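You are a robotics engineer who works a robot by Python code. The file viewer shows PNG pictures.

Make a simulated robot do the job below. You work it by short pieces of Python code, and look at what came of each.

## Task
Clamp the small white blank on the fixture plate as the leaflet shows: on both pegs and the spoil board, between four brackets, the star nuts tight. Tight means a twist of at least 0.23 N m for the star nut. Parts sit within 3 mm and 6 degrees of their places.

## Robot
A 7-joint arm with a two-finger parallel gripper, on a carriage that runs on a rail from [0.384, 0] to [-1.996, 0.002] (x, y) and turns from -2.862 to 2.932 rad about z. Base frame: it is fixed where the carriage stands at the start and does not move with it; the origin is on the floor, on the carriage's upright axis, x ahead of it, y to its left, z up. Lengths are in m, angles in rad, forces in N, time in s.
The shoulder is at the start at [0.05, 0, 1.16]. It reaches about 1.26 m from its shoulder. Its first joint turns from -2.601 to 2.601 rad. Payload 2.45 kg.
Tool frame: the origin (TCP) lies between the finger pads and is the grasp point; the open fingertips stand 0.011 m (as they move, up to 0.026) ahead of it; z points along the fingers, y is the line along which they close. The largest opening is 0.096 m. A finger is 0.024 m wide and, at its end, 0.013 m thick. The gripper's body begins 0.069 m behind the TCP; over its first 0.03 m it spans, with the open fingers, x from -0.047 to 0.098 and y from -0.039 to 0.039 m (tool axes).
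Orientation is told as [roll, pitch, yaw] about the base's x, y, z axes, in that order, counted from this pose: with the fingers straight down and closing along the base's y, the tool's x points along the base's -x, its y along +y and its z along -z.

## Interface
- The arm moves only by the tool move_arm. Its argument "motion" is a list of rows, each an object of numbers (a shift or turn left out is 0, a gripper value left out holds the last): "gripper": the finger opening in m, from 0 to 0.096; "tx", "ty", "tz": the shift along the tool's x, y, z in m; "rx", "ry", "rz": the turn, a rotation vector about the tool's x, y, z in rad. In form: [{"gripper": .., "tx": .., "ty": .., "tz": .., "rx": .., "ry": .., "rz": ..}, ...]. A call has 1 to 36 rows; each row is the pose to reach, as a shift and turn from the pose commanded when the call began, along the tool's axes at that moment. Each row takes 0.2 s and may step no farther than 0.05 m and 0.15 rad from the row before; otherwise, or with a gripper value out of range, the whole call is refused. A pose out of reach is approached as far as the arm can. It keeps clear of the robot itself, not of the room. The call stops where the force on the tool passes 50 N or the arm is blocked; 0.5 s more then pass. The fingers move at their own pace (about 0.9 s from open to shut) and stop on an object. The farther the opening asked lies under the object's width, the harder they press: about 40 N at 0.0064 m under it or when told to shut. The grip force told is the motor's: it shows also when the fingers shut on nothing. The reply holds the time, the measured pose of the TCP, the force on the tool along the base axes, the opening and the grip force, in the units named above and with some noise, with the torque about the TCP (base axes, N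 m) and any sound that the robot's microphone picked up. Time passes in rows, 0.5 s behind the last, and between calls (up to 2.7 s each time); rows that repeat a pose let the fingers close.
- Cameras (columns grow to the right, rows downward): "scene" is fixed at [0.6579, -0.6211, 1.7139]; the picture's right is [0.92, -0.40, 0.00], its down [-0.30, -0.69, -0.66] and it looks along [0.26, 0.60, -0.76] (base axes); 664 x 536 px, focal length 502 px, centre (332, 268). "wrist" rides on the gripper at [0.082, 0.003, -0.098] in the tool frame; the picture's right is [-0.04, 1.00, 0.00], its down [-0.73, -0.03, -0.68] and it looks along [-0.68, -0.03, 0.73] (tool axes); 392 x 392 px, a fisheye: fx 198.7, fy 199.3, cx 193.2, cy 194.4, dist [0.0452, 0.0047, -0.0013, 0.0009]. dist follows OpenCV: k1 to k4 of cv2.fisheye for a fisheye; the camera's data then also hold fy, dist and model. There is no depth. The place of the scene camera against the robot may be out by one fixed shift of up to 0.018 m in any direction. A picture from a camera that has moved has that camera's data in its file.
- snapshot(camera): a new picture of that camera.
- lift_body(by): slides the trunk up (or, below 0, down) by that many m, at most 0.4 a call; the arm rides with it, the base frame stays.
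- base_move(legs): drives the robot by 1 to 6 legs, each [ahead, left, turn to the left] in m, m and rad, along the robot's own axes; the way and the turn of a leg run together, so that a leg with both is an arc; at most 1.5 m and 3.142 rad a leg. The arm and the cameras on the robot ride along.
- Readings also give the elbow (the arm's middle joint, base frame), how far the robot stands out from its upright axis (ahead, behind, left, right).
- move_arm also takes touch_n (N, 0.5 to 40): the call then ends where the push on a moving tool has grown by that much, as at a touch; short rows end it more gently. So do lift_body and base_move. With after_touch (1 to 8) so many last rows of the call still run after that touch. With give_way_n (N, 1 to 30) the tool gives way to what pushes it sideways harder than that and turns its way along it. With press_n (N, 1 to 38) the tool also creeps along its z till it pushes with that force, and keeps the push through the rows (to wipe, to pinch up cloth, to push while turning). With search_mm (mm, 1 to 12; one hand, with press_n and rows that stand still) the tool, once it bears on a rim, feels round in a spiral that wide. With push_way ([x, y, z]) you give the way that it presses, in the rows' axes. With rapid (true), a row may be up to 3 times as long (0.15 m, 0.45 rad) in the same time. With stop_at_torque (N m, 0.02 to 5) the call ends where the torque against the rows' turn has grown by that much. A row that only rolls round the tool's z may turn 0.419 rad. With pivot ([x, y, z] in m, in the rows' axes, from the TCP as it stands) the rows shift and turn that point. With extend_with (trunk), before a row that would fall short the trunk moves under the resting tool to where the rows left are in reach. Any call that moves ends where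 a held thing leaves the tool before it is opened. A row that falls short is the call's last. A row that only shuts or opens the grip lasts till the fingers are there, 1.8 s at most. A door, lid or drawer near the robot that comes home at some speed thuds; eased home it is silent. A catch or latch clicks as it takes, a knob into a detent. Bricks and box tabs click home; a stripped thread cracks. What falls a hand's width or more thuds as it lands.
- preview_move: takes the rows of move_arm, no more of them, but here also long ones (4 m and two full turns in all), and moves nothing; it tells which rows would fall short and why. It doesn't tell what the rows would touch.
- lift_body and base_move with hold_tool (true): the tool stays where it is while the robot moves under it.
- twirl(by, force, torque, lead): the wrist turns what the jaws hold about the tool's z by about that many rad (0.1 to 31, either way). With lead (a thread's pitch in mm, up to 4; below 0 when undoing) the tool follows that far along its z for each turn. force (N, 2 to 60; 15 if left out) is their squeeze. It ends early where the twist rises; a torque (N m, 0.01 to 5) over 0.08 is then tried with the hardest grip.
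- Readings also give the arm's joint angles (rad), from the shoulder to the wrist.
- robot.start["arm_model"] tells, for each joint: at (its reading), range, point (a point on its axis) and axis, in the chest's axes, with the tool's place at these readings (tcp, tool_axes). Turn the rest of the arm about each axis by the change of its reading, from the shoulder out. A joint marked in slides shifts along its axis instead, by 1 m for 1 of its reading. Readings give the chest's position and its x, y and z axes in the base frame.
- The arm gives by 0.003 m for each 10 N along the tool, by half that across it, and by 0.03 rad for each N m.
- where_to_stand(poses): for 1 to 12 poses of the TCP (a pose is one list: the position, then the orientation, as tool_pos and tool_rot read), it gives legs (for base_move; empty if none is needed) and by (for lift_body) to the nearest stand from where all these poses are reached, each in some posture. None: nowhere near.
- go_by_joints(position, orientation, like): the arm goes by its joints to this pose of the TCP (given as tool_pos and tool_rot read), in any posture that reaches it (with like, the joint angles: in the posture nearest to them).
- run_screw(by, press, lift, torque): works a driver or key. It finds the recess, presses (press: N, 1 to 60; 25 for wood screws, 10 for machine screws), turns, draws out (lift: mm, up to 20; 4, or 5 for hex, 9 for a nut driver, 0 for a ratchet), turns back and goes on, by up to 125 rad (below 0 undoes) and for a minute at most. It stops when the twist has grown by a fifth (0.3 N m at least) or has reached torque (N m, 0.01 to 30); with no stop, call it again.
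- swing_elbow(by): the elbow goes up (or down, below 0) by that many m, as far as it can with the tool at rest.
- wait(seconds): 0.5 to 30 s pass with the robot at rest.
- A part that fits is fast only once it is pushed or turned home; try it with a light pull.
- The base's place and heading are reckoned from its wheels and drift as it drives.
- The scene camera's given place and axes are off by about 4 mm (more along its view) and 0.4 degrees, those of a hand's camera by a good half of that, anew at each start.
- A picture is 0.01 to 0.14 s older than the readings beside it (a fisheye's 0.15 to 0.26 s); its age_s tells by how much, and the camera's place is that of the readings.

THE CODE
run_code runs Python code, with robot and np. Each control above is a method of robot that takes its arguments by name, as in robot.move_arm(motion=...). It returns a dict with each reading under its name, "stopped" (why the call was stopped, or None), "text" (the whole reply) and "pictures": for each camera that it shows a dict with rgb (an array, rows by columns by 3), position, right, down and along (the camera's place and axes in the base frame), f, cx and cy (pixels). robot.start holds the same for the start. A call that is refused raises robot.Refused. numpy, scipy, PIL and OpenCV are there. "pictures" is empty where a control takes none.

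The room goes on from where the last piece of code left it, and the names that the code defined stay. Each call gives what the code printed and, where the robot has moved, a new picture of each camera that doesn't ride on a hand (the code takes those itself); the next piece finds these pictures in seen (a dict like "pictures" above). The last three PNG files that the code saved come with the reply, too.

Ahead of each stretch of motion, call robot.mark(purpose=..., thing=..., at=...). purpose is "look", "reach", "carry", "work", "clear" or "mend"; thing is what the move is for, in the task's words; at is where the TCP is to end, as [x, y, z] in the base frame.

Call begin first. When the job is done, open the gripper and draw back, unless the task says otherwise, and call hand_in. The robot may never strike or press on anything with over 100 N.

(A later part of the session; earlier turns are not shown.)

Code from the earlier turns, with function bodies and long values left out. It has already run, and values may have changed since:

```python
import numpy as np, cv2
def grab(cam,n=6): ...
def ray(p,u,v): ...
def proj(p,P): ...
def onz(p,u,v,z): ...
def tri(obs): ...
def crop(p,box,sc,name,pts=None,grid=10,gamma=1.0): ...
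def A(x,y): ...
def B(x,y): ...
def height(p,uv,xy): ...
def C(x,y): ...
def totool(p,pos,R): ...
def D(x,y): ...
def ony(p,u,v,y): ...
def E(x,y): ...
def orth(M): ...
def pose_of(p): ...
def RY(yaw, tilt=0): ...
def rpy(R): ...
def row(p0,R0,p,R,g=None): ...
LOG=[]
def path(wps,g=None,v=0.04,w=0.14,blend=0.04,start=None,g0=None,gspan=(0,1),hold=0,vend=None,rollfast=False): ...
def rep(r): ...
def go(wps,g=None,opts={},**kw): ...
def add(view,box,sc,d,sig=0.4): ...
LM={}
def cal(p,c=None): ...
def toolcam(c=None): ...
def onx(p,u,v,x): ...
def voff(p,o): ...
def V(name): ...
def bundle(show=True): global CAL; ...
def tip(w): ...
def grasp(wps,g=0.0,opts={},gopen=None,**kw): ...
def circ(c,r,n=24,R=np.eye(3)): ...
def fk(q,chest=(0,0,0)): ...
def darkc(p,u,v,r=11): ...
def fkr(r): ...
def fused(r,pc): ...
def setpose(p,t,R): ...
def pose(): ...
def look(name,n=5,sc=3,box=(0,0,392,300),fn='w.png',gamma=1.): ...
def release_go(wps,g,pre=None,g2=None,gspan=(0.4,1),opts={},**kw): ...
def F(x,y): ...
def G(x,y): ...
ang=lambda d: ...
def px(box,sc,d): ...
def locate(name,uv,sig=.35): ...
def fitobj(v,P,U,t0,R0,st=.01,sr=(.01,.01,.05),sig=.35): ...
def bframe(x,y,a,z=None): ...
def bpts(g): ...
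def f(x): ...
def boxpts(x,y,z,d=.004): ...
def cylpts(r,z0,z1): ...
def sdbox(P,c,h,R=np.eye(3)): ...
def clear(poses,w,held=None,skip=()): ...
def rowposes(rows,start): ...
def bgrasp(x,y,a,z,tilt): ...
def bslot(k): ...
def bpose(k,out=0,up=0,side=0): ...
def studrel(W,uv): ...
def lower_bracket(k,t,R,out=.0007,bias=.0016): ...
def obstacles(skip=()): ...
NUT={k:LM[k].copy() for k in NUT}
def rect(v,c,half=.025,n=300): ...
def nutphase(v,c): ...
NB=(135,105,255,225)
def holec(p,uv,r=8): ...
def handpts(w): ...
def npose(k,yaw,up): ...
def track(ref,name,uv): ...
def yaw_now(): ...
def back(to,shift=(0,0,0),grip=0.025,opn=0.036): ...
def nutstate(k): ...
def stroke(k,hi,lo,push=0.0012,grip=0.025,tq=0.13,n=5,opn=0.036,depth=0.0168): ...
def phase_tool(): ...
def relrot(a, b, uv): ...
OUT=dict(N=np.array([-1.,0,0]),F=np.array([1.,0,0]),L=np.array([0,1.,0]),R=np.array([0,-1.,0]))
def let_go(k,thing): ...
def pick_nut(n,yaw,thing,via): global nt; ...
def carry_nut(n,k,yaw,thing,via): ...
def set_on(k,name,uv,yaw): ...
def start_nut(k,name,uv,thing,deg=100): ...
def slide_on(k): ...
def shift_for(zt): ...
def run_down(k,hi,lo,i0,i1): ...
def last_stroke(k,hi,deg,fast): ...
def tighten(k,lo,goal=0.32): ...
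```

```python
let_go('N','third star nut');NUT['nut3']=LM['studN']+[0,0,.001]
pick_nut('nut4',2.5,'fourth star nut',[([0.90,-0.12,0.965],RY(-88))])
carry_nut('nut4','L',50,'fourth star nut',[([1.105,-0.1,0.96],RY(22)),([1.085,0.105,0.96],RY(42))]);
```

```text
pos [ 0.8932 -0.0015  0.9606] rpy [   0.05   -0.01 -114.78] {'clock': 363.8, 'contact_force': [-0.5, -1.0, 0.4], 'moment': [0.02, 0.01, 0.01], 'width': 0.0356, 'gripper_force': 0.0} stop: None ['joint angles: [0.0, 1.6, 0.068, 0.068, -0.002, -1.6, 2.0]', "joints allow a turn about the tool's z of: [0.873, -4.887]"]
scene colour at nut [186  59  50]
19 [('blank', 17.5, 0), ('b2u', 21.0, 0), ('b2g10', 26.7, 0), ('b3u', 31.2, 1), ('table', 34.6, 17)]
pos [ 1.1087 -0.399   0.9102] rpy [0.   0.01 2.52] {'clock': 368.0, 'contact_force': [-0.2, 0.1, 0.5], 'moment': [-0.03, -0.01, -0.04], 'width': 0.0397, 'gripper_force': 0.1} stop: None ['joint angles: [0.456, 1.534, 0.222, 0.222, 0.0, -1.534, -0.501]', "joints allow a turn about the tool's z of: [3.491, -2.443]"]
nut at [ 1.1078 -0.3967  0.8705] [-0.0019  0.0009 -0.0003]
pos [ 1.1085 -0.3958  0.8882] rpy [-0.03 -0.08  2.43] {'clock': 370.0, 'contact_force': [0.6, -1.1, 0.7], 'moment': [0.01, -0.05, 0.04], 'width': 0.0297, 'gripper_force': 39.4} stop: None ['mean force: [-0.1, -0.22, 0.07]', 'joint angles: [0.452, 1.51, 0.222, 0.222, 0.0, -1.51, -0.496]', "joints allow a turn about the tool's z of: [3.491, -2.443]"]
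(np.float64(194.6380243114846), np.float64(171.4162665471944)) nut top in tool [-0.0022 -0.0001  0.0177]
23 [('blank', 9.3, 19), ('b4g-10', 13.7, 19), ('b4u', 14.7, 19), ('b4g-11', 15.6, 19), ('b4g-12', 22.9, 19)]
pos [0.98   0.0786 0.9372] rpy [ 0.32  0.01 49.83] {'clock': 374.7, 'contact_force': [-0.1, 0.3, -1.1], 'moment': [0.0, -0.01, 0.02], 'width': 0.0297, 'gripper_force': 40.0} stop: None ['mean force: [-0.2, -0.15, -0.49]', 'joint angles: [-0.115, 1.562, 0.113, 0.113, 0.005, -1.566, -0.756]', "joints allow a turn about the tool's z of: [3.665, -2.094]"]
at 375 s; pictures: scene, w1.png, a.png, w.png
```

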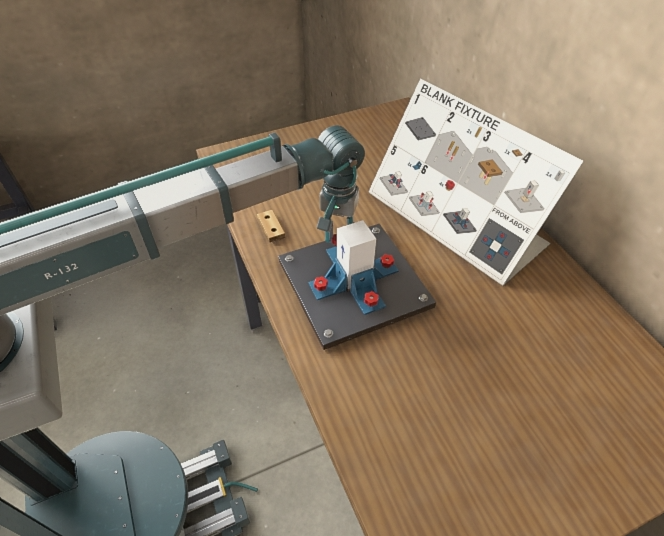

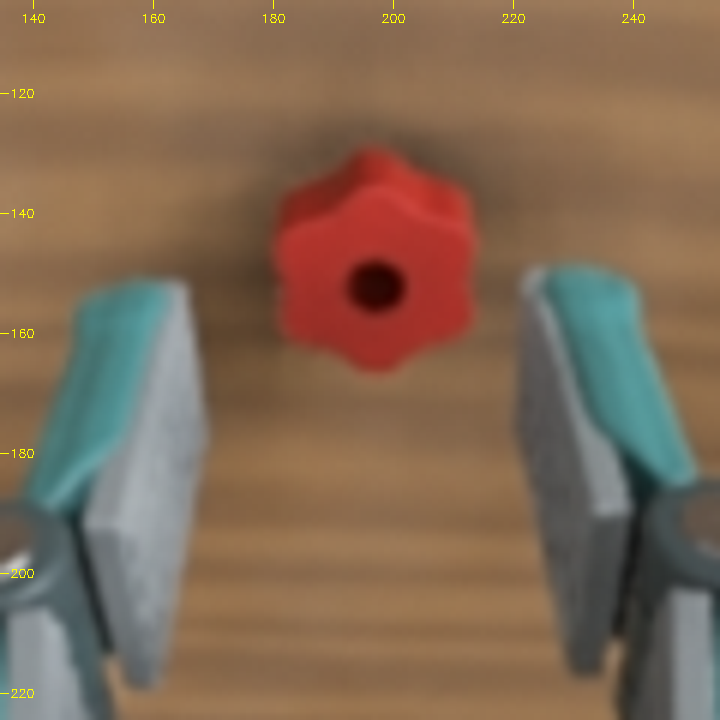

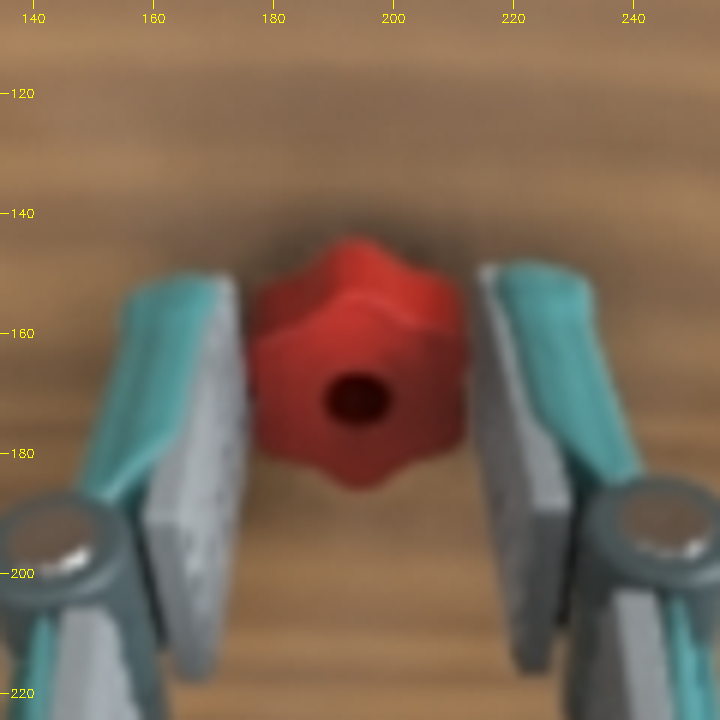

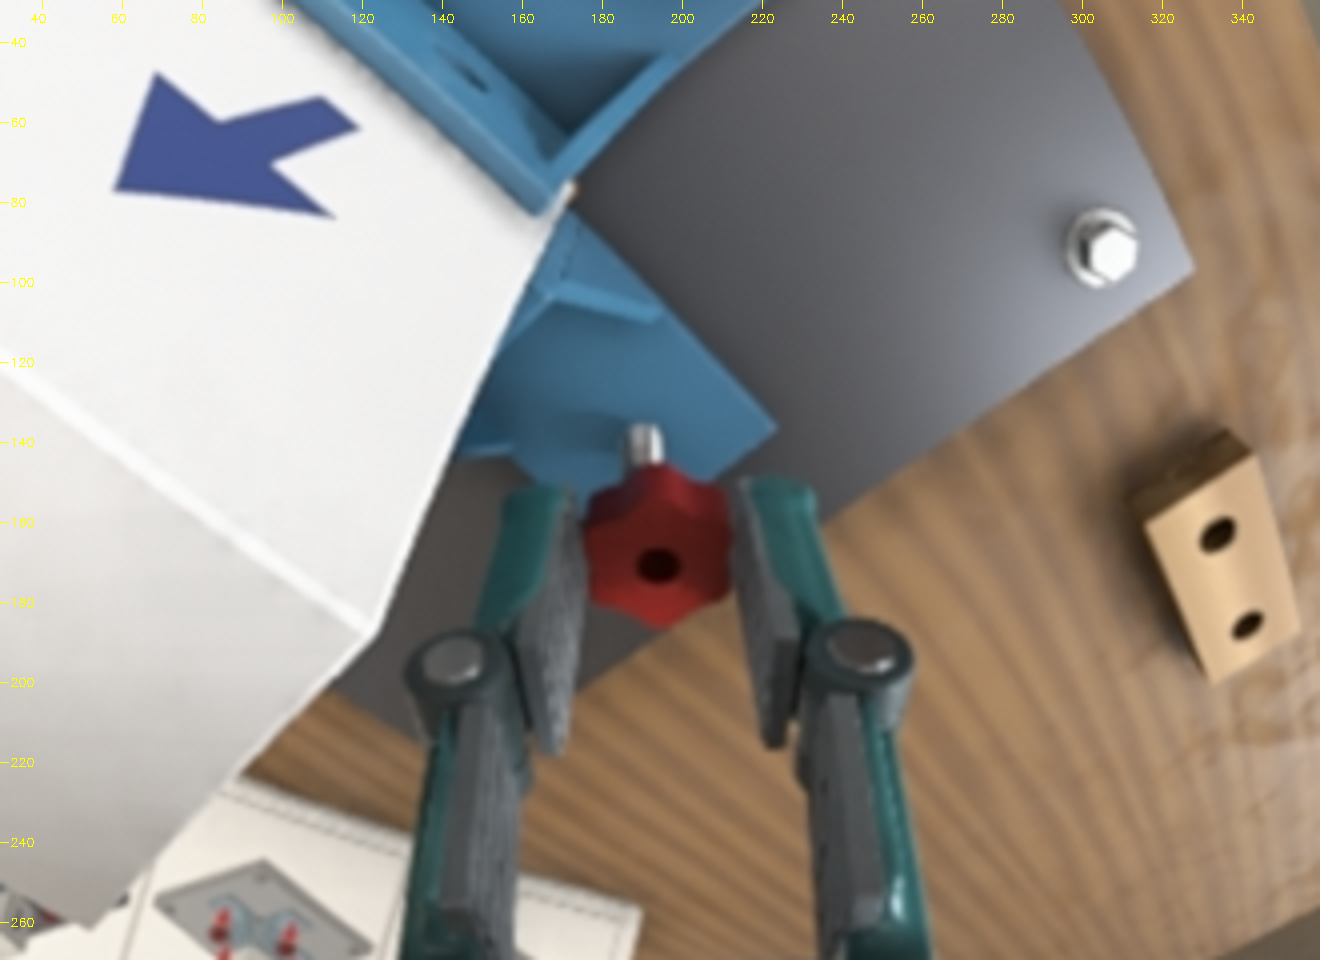

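```python
nt=np.array([-.0016,-.0002,.0169])
uL=px((30,30),4,dict(boltNL=(1114,253),cNL=(1196,269),baseL=(644,439),hc4=(1254,455),hc3=(1145,522),hc2=(1211,684),hc1=(1300,628)))
dep=set_on('L','hovnut4',uL,50)
W70=look('W70',6,sc=4,box=(30,30,360,270))
if dep<0.003:
    u70=track('hovnut4','W70',{k:v for k,v in uL.items() if k!='baseL'});t,R=locate('W70',u70);print(LM['studL']-(t+R@(nt+[0,0,.02])))
```

```text
locate [0.9815 0.0804 0.9401] [ 0.42 -0.09 49.73] shift mm [1.5 1.8 2.9] res [-0.2 -0.2 -0.4  0.3  0.1 -0.5  0.5 -0.3  0.2  0.9 -0.3  0.2  0.1  0.2]
nut bottom off [ 0.0013 -0.0029 -0.0097]
pos [0.9809 0.0757 0.9319] rpy [-0.27  0.01 50.23] {'clock': 376.1, 'contact_force': [0.1, 0.2, 1.3], 'moment': [0.01, 0.0, 0.0], 'width': 0.0297, 'gripper_force': 39.6} stop: stopped in row 5: the force on the tool changed by as much as was asked; the commanded pose now lies on the row's line, as far along as the tool got ['joint angles: [-0.113, 1.555, 0.113, 0.113, -0.003, -1.552, -0.764]', "joints allow a turn about the tool's z of: [3.665, -2.094]", "stopped in row 5: the force on the tool changed by as much as was asked; the commanded pose now lies on the row's line, as far along as the tool got"]
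onto stud by -0.0014475167846037529
locate [0.9827 0.0759 0.9323] [-0.3  -0.04 50.25] shift mm [1.8 0.2 0.4] res [ 0.2 -0.2 -1.4 -0.1  1.   0.   0.7  0.9 -0.   0.1 -0.6 -0.5]
[-0.0001  0.0019 -0.0019]
at 376 s; pictures: scene, w.png
```

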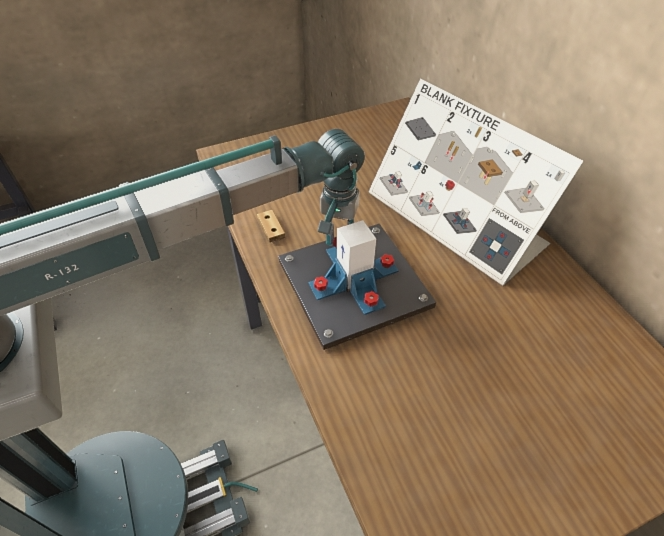

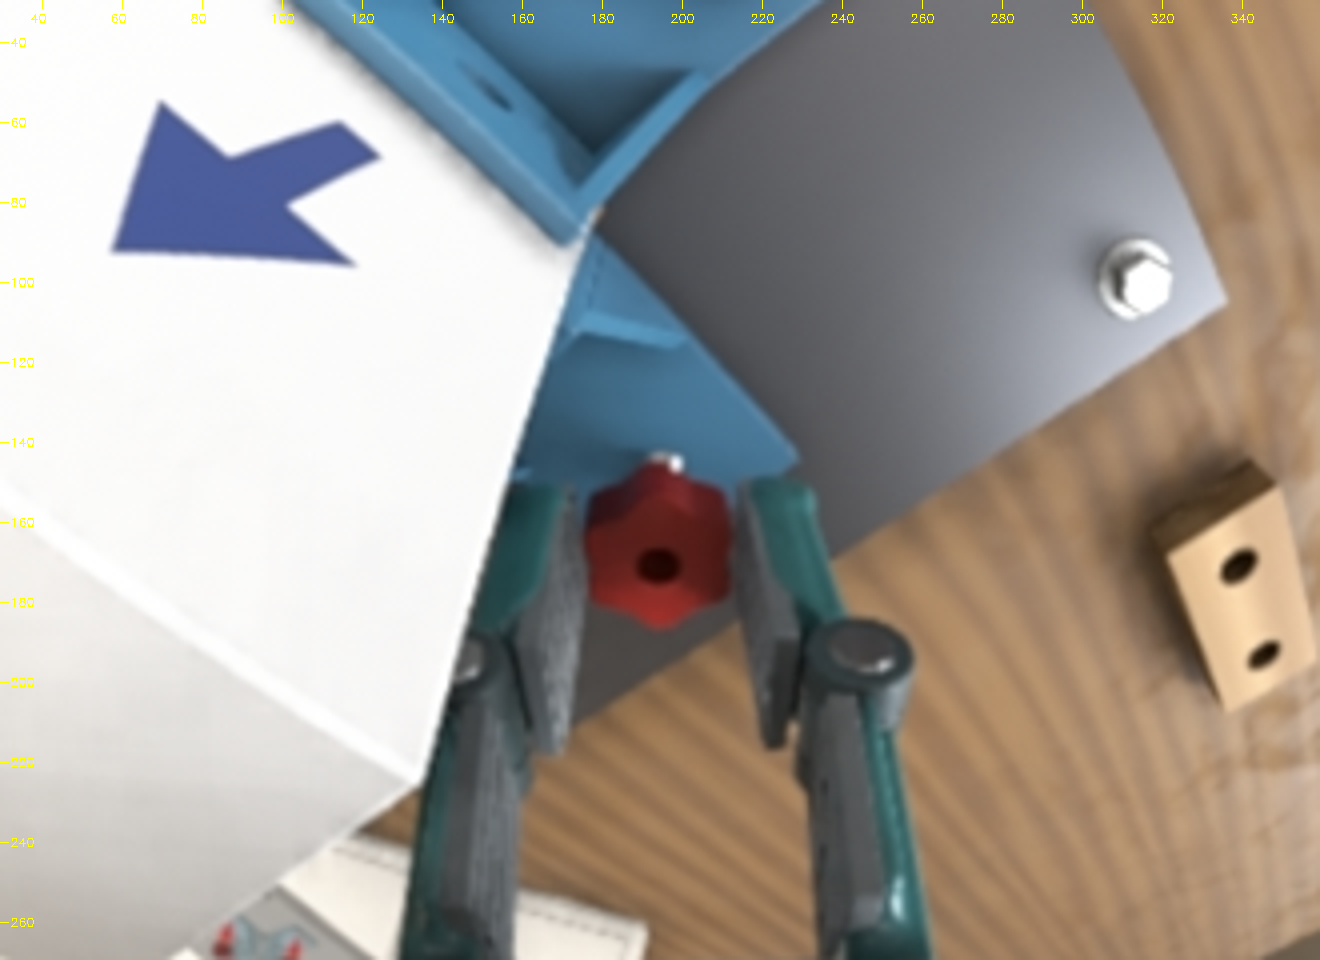

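```python
nt=np.array([-.0020,-.0002,.0175])
start_nut('L','W70',u70,'fourth star nut')
W71=look('W71',4,sc=4,box=(30,30,360,270))
```

```text
locate [0.9827 0.0759 0.9323] [-0.3  -0.04 50.25] shift mm [1.8 0.2 0.4] res [ 0.2 -0.2 -1.4 -0.1  1.   0.   0.7  0.9 -0.   0.1 -0.6 -0.5]
off [-0.0004  0.0016 -0.0013]
pos [0.9827 0.0796 0.918 ] rpy [ -0.32  -0.4  -49.74] {'clock': 378.9, 'contact_force': [1.6, -0.8, 2.9], 'moment': [0.02, -0.02, 0.03], 'width': 0.0297, 'gripper_force': 39.7} stop: None ['mean force: [0.49, -0.49, 0.87]', 'joint angles: [-0.12, 1.534, 0.115, 0.115, -0.009, -1.534, 0.988]', "joints allow a turn about the tool's z of: [1.92, -3.84]"]
onto stud by 0.013056290561511363
at 379 s; pictures: scene, w.png
```

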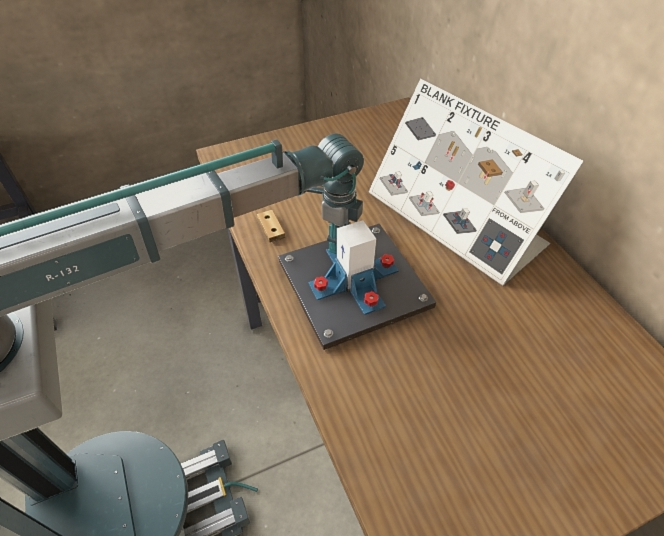

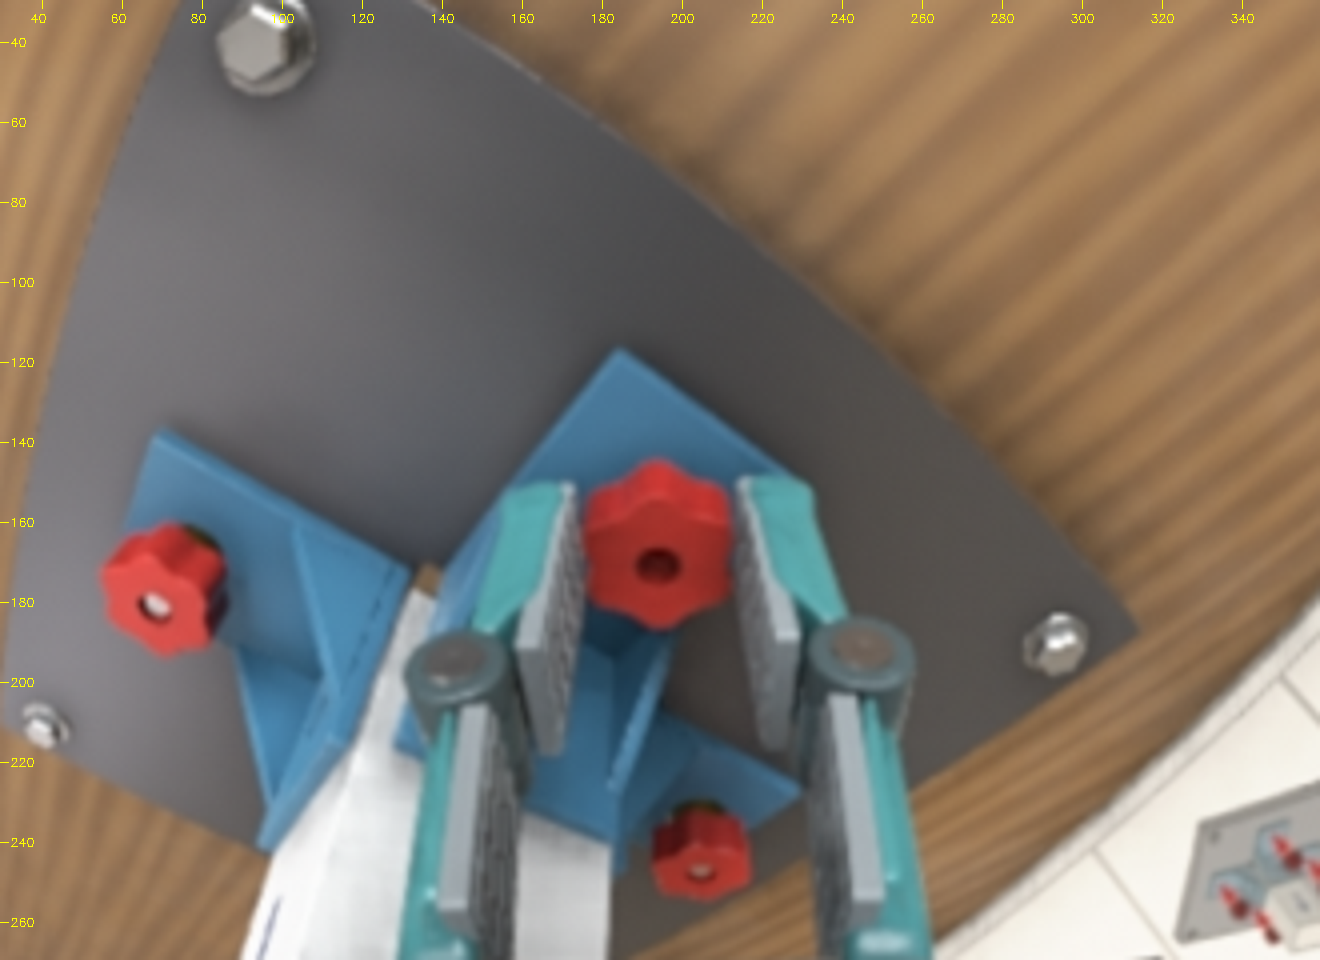

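```python
import inspect
p,R=pose()
print(p, rpy(R))
print(LOG[-1]['text'] if 'text' in LOG[-1] else LOG[-1])
```

```text
[0.9827 0.0796 0.918 ] [ -0.3175  -0.3978 -49.7427]
clock: 378.9
tool_pos: [0.982, 0.0809, 0.9197]
tool_rot: [-0.006, -0.005, -0.866]
contact_force: [1.6, -0.8, 2.9]
mean force: [0.49, -0.49, 0.87]
moment: [0.02, -0.02, 0.03]
width: 0.0297
gripper_force: 39.7
joint angles: [-0.12, 1.534, 0.115, 0.115, -0.009, -1.534, 0.988]
elbow: [0.8843, 0.0694, 1.1379]
joints allow a turn about the tool's z of: [1.92, -3.84]
trunk travel left (down, up): [-0.666, 0.044]
robot x, y, heading: [0.2471, -0.0022, -0.0]
stands out: [0.78, 2.454, 0.299, 0.218]
chest position: [0.2479, 0.0003, 1.1598]
chest axes: [[1.0, -0.0015, 0.0001], [0.0015, 1.0, 0.0001], [-0.0001, -0.0001, 1.0]]
at 379 s; pictures: none, as the robot has not moved
```

```python
run_down('L',50,-55,0,7)
```

```text
0 382.8 [0.9843 0.0788 0.9158] [  0.   -0.9 -54.7] F [4.6, -5.4, 4.9] M [-0.17, -0.03, 0.01] w 0.0292 None []
1 386.6 [0.9832 0.079  0.9142] [ -0.2  -0.6 -55.2] F [2.1, -2.7, -0.7] M [-0.17, 0.06, 0.04] w 0.0298 None []
2 390.5 [0.9829 0.079  0.9142] [ -0.3  -0.3 -55.2] F [0.0, -0.6, 2.1] M [0.01, 0.02, 0.03] w 0.0291 None []
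3 394.6 [0.983  0.0788 0.9144] [ -0.2  -0.4 -55. ] F [0.8, -0.3, 3.1] M [-0.01, 0.04, 0.01] w 0.0298 None []
4 399.0 [0.9833 0.0783 0.9142] [ -0.1  -0.3 -55.1] F [0.8, 0.1, 3.4] M [-0.03, 0.09, 0.02] w 0.0293 None []
5 402.9 [0.9835 0.0786 0.9142] [ -0.2  -0.4 -55. ] F [0.2, 0.4, 3.0] M [0.0, -0.02, 0.01] w 0.0294 None []
6 407.2 [0.9835 0.0788 0.9132] [ -0.2  -0.3 -55.1] F [2.7, -0.4, 2.6] M [0.02, 0.08, 0.06] w 0.0288 None []
at 407 s; pictures: scene, w.png
```

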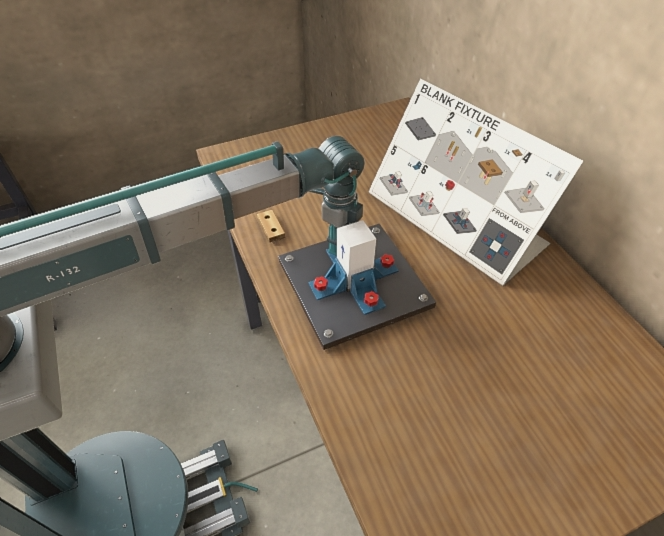

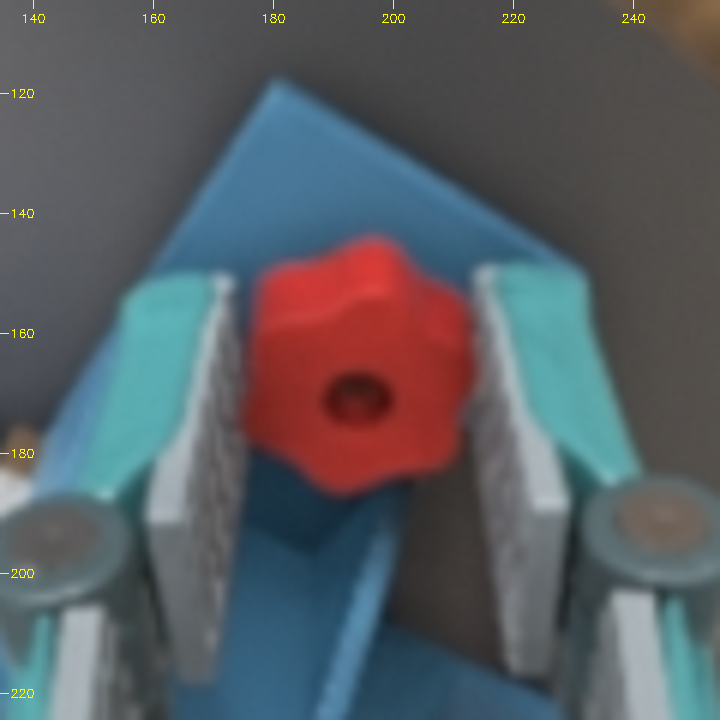

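```python
run_down('L',50,-55,7,13)
```

```text
7 411.7 [0.9829 0.0788 0.9131] [ -0.3  -0.3 -55. ] F [0.9, -0.4, 3.3] M [0.0, -0.04, 0.08] w 0.0297 None []
8 415.8 [0.983  0.0778 0.9129] [ -0.4  -0.4 -55. ] F [-0.5, -2.7, 2.7] M [-0.14, 0.24, 0.0] w 0.0286 None []
9 419.9 [0.9829 0.0789 0.9118] [ -0.3  -0.4 -54.9] F [-0.1, 0.8, 2.2] M [0.05, -0.06, 0.04] w 0.0297 None []
10 423.8 [0.9832 0.0789 0.9115] [ -0.1  -0.2 -55. ] F [-1.6, 1.3, 2.2] M [0.02, -0.03, 0.06] w 0.0288 None []
11 427.9 [0.9832 0.0786 0.9114] [ -0.3  -0.4 -55. ] F [-2.0, -3.1, -0.5] M [-0.16, 0.14, 0.02] w 0.0294 None []
12 432.0 [0.9831 0.0786 0.911 ] [ -0.3  -0.3 -54.9] F [-1.8, 1.0, 2.4] M [0.04, -0.03, 0.05] w 0.0285 None []
at 432 s; pictures: scene, w.png
```

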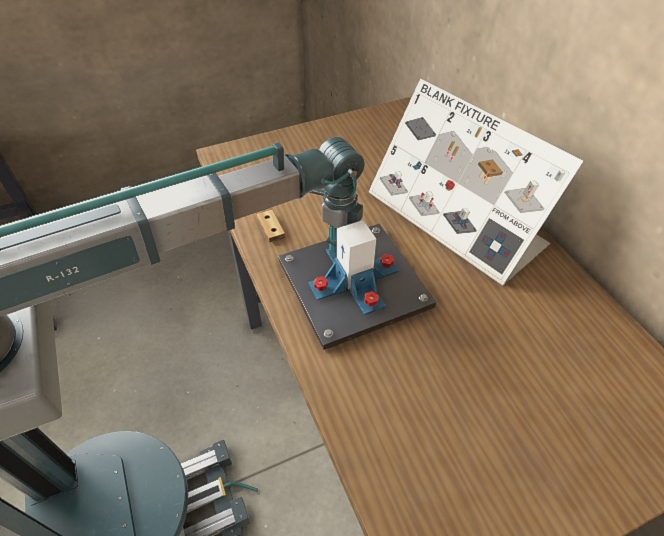

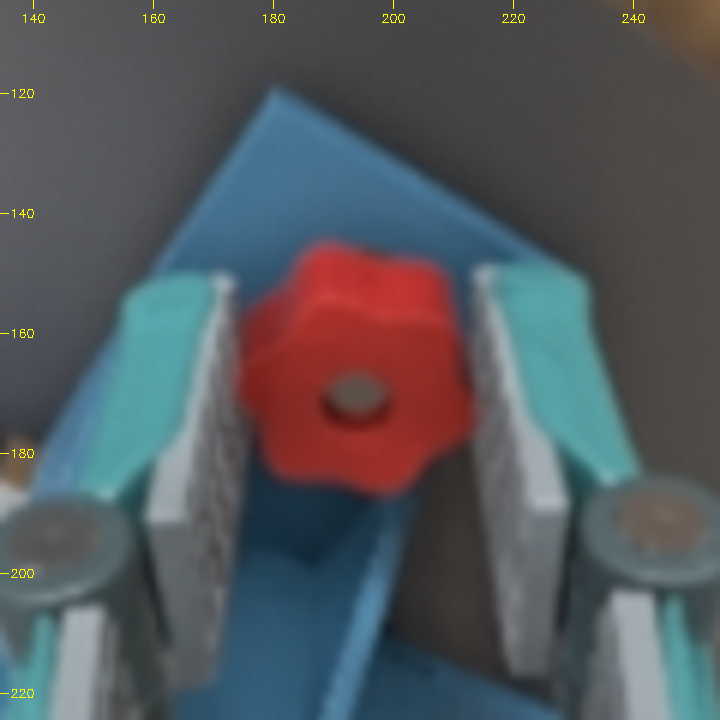

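```python
r=last_stroke('L',50,72,45)
```

```text
pos [0.983  0.0791 0.9106] rpy [ -0.46  -0.01 -21.68] {'clock': 437.3, 'contact_force': [0.5, 0.7, -1.9], 'moment': [-0.27, 0.1, 0.08], 'width': 0.0296, 'gripper_force': 39.6} stop: None ['joint angles: [-0.119, 1.524, 0.115, 0.115, -0.007, -1.527, 0.496]', "joints allow a turn about the tool's z of: [2.443, -3.491]"]
at 437 s; pictures: scene
```

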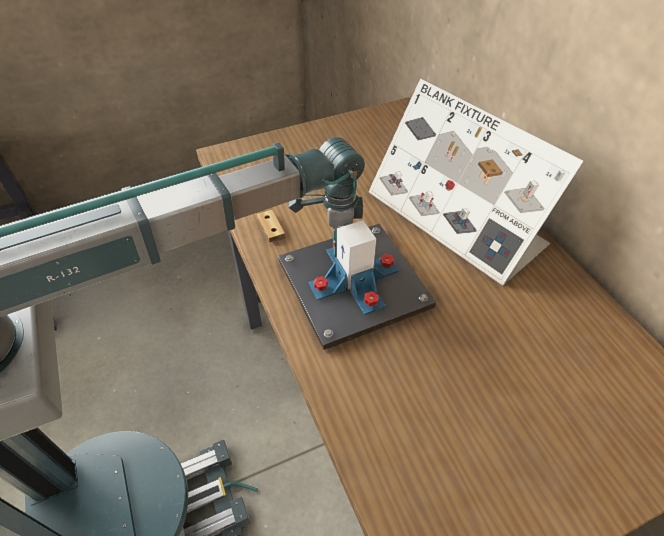

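```python
print(tighten('L',-55))
```

```text
pos [0.984  0.0784 0.911 ] rpy [ -0.49  -0.23 -30.13] {'clock': 438.4, 'contact_force': [1.0, -0.8, -2.8], 'moment': [0.12, -0.04, 0.24], 'width': 0.0296, 'gripper_force': 40.4} stop: None ['joint angles: [-0.119, 1.524, 0.115, 0.115, -0.009, -1.524, 0.644]', "joints allow a turn about the tool's z of: [2.269, -3.665]"]
pos [0.9837 0.0785 0.9112] rpy [ -0.35  -0.16 -34.05] {'clock': 439.2, 'contact_force': [0.4, 0.6, -2.4], 'moment': [-0.17, 0.11, 0.32], 'width': 0.0296, 'gripper_force': 39.8} stop: None ['joint angles: [-0.119, 1.524, 0.115, 0.115, -0.007, -1.525, 0.712]', "joints allow a turn about the tool's z of: [2.269, -3.665]"]
True
at 439 s; pictures: scene, w.png
```

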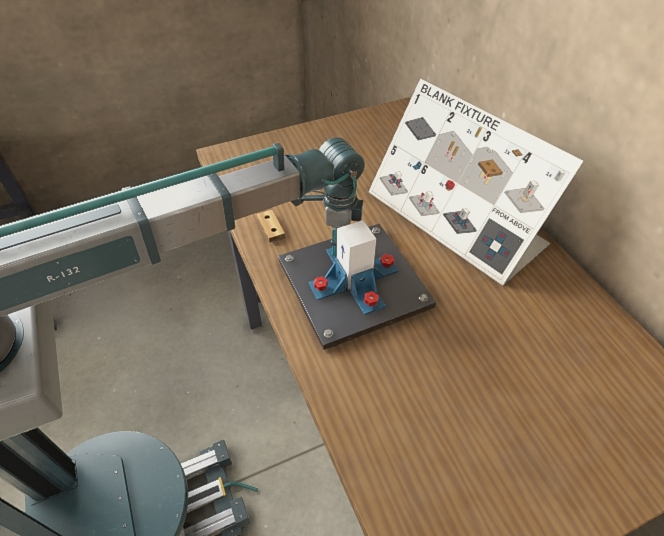

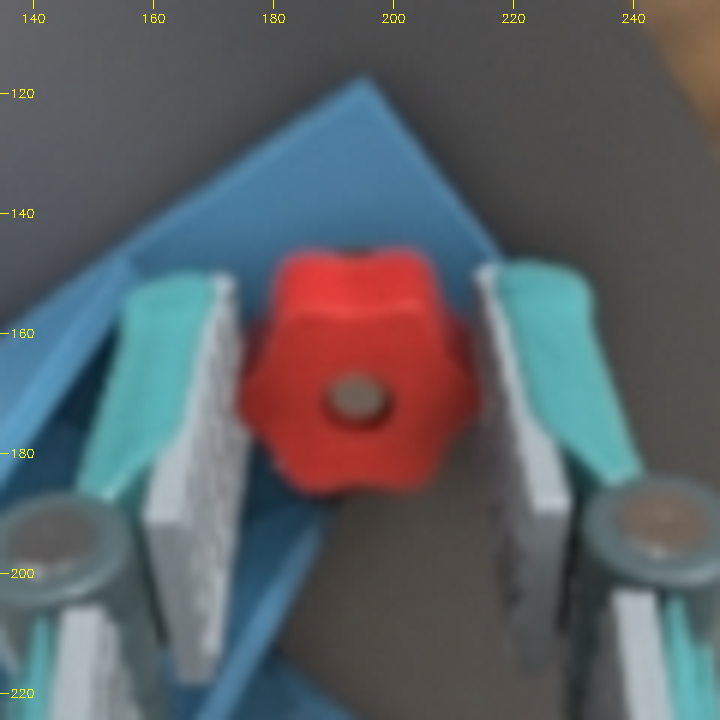

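```python
a=float(np.radians(3.0))
r=rep(robot.move_arm(motion=[{'rz':a},{'rz':a}]))
print(r['text'])
look('last',3,sc=6,box=NB)
print(OUT)
```

```text
pos [0.9837 0.078  0.9111] rpy [ -0.32  -0.11 -36.94] {'clock': 439.8, 'contact_force': [-1.8, -1.4, -2.2], 'moment': [0.05, -0.03, 0.38], 'width': 0.0296, 'gripper_force': 40.2} stop: None ['joint angles: [-0.117, 1.524, 0.115, 0.115, -0.005, -1.525, 0.761]', "joints allow a turn about the tool's z of: [2.094, -3.665]"]
clock: 439.8
tool_pos: [0.9834, 0.0787, 0.9121]
tool_rot: [-0.005, -0.003, -0.645]
contact_force: [-1.8, -1.4, -2.2]
moment: [0.05, -0.03, 0.38]
width: 0.0296
gripper_force: 40.2
joint angles: [-0.117, 1.524, 0.115, 0.115, -0.005, -1.525, 0.761]
elbow: [0.8846, 0.0692, 1.1299]
joints allow a turn about the tool's z of: [2.094, -3.665]
trunk travel left (down, up): [-0.666, 0.044]
robot x, y, heading: [0.2477, -0.001, -0.002]
stands out: [0.783, 2.454, 0.299, 0.218]
chest position: [0.249, -0.0003, 1.1608]
chest axes: [[1.0, -0.0015, -0.0003], [0.0015, 1.0, 0.0], [0.0003, 0.0, 1.0]]
{'N': array([-1.,  0.,  0.]), 'F': array([1., 0., 0.]), 'L': array([0., 1., 0.]), 'R': array([ 0., -1.,  0.])}
at 440 s; pictures: scene, w.png
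```

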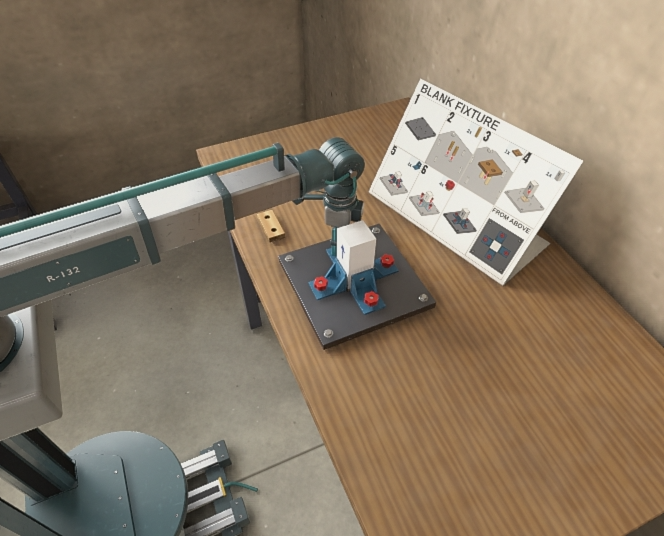

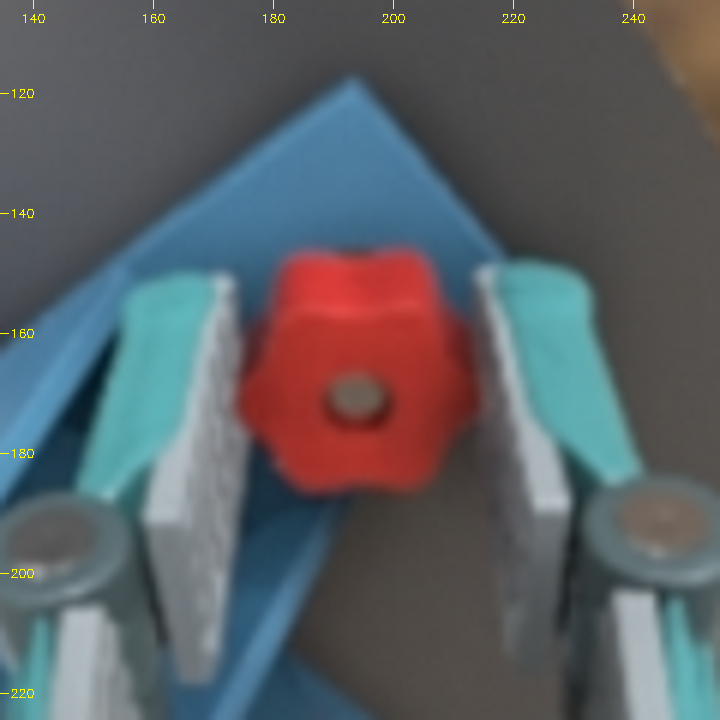

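```python
st=pose();p,R=st
q=np.array([0.92,0.16,1.07])
wps=[(p+[0,0,.02],None),(p+[0,.012,.05],None),(q,None)]
rows=path(wps,0.08,gspan=(0.7,1),v=0.03,blend=.012)
print(len(rows),clear(rowposes(rows,st),0.036), clear(rowposes([r for r in rows if 'gripper' in r],st),0.08))
print(robot.preview_move(motion=rows)['text'])
```

```text
9 [('blank', 4.5, 0), ('b4g12', 6.2, 0), ('b4g11', 7.7, 0), ('b4u', 10.6, 0), ('b4g10', 12.5, 0)] [('blank', 86.2, 0), ('b4u', 134.8, 0), ('b2u', 136.4, 0), ('b4g10', 141.3, 0), ('b2g-10', 143.6, 0)]
every row is in reach
at 440 s; pictures: scene
```

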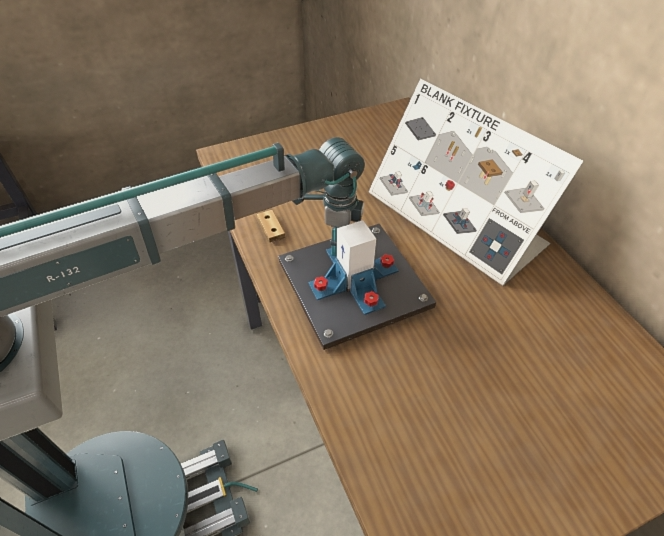

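```python
robot.mark(purpose='clear',thing='fourth star nut',at=list(map(float,q)))
r=release_go(wps,0.036,g2=0.08,gspan=(0.7,1),v=0.03,blend=.012)
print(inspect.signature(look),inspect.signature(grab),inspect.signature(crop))
look('final',5,sc=3,box=(0,0,392,392),fn='wf.png')
S=grab('scene',8)
crop(S,(260,195,450,360),6,'sf.png')
crop(S,(360,70,595,295),5,'lf.png')
```

```text
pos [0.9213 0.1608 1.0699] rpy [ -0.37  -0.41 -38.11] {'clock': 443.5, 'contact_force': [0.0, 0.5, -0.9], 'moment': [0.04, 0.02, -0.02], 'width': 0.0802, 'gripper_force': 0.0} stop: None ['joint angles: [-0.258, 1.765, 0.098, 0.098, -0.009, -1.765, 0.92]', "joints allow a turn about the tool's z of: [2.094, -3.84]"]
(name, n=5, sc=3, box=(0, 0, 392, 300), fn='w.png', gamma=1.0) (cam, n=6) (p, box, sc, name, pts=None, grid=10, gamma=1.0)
at 443 s; pictures: scene, wf.png, sf.png, lf.png
```

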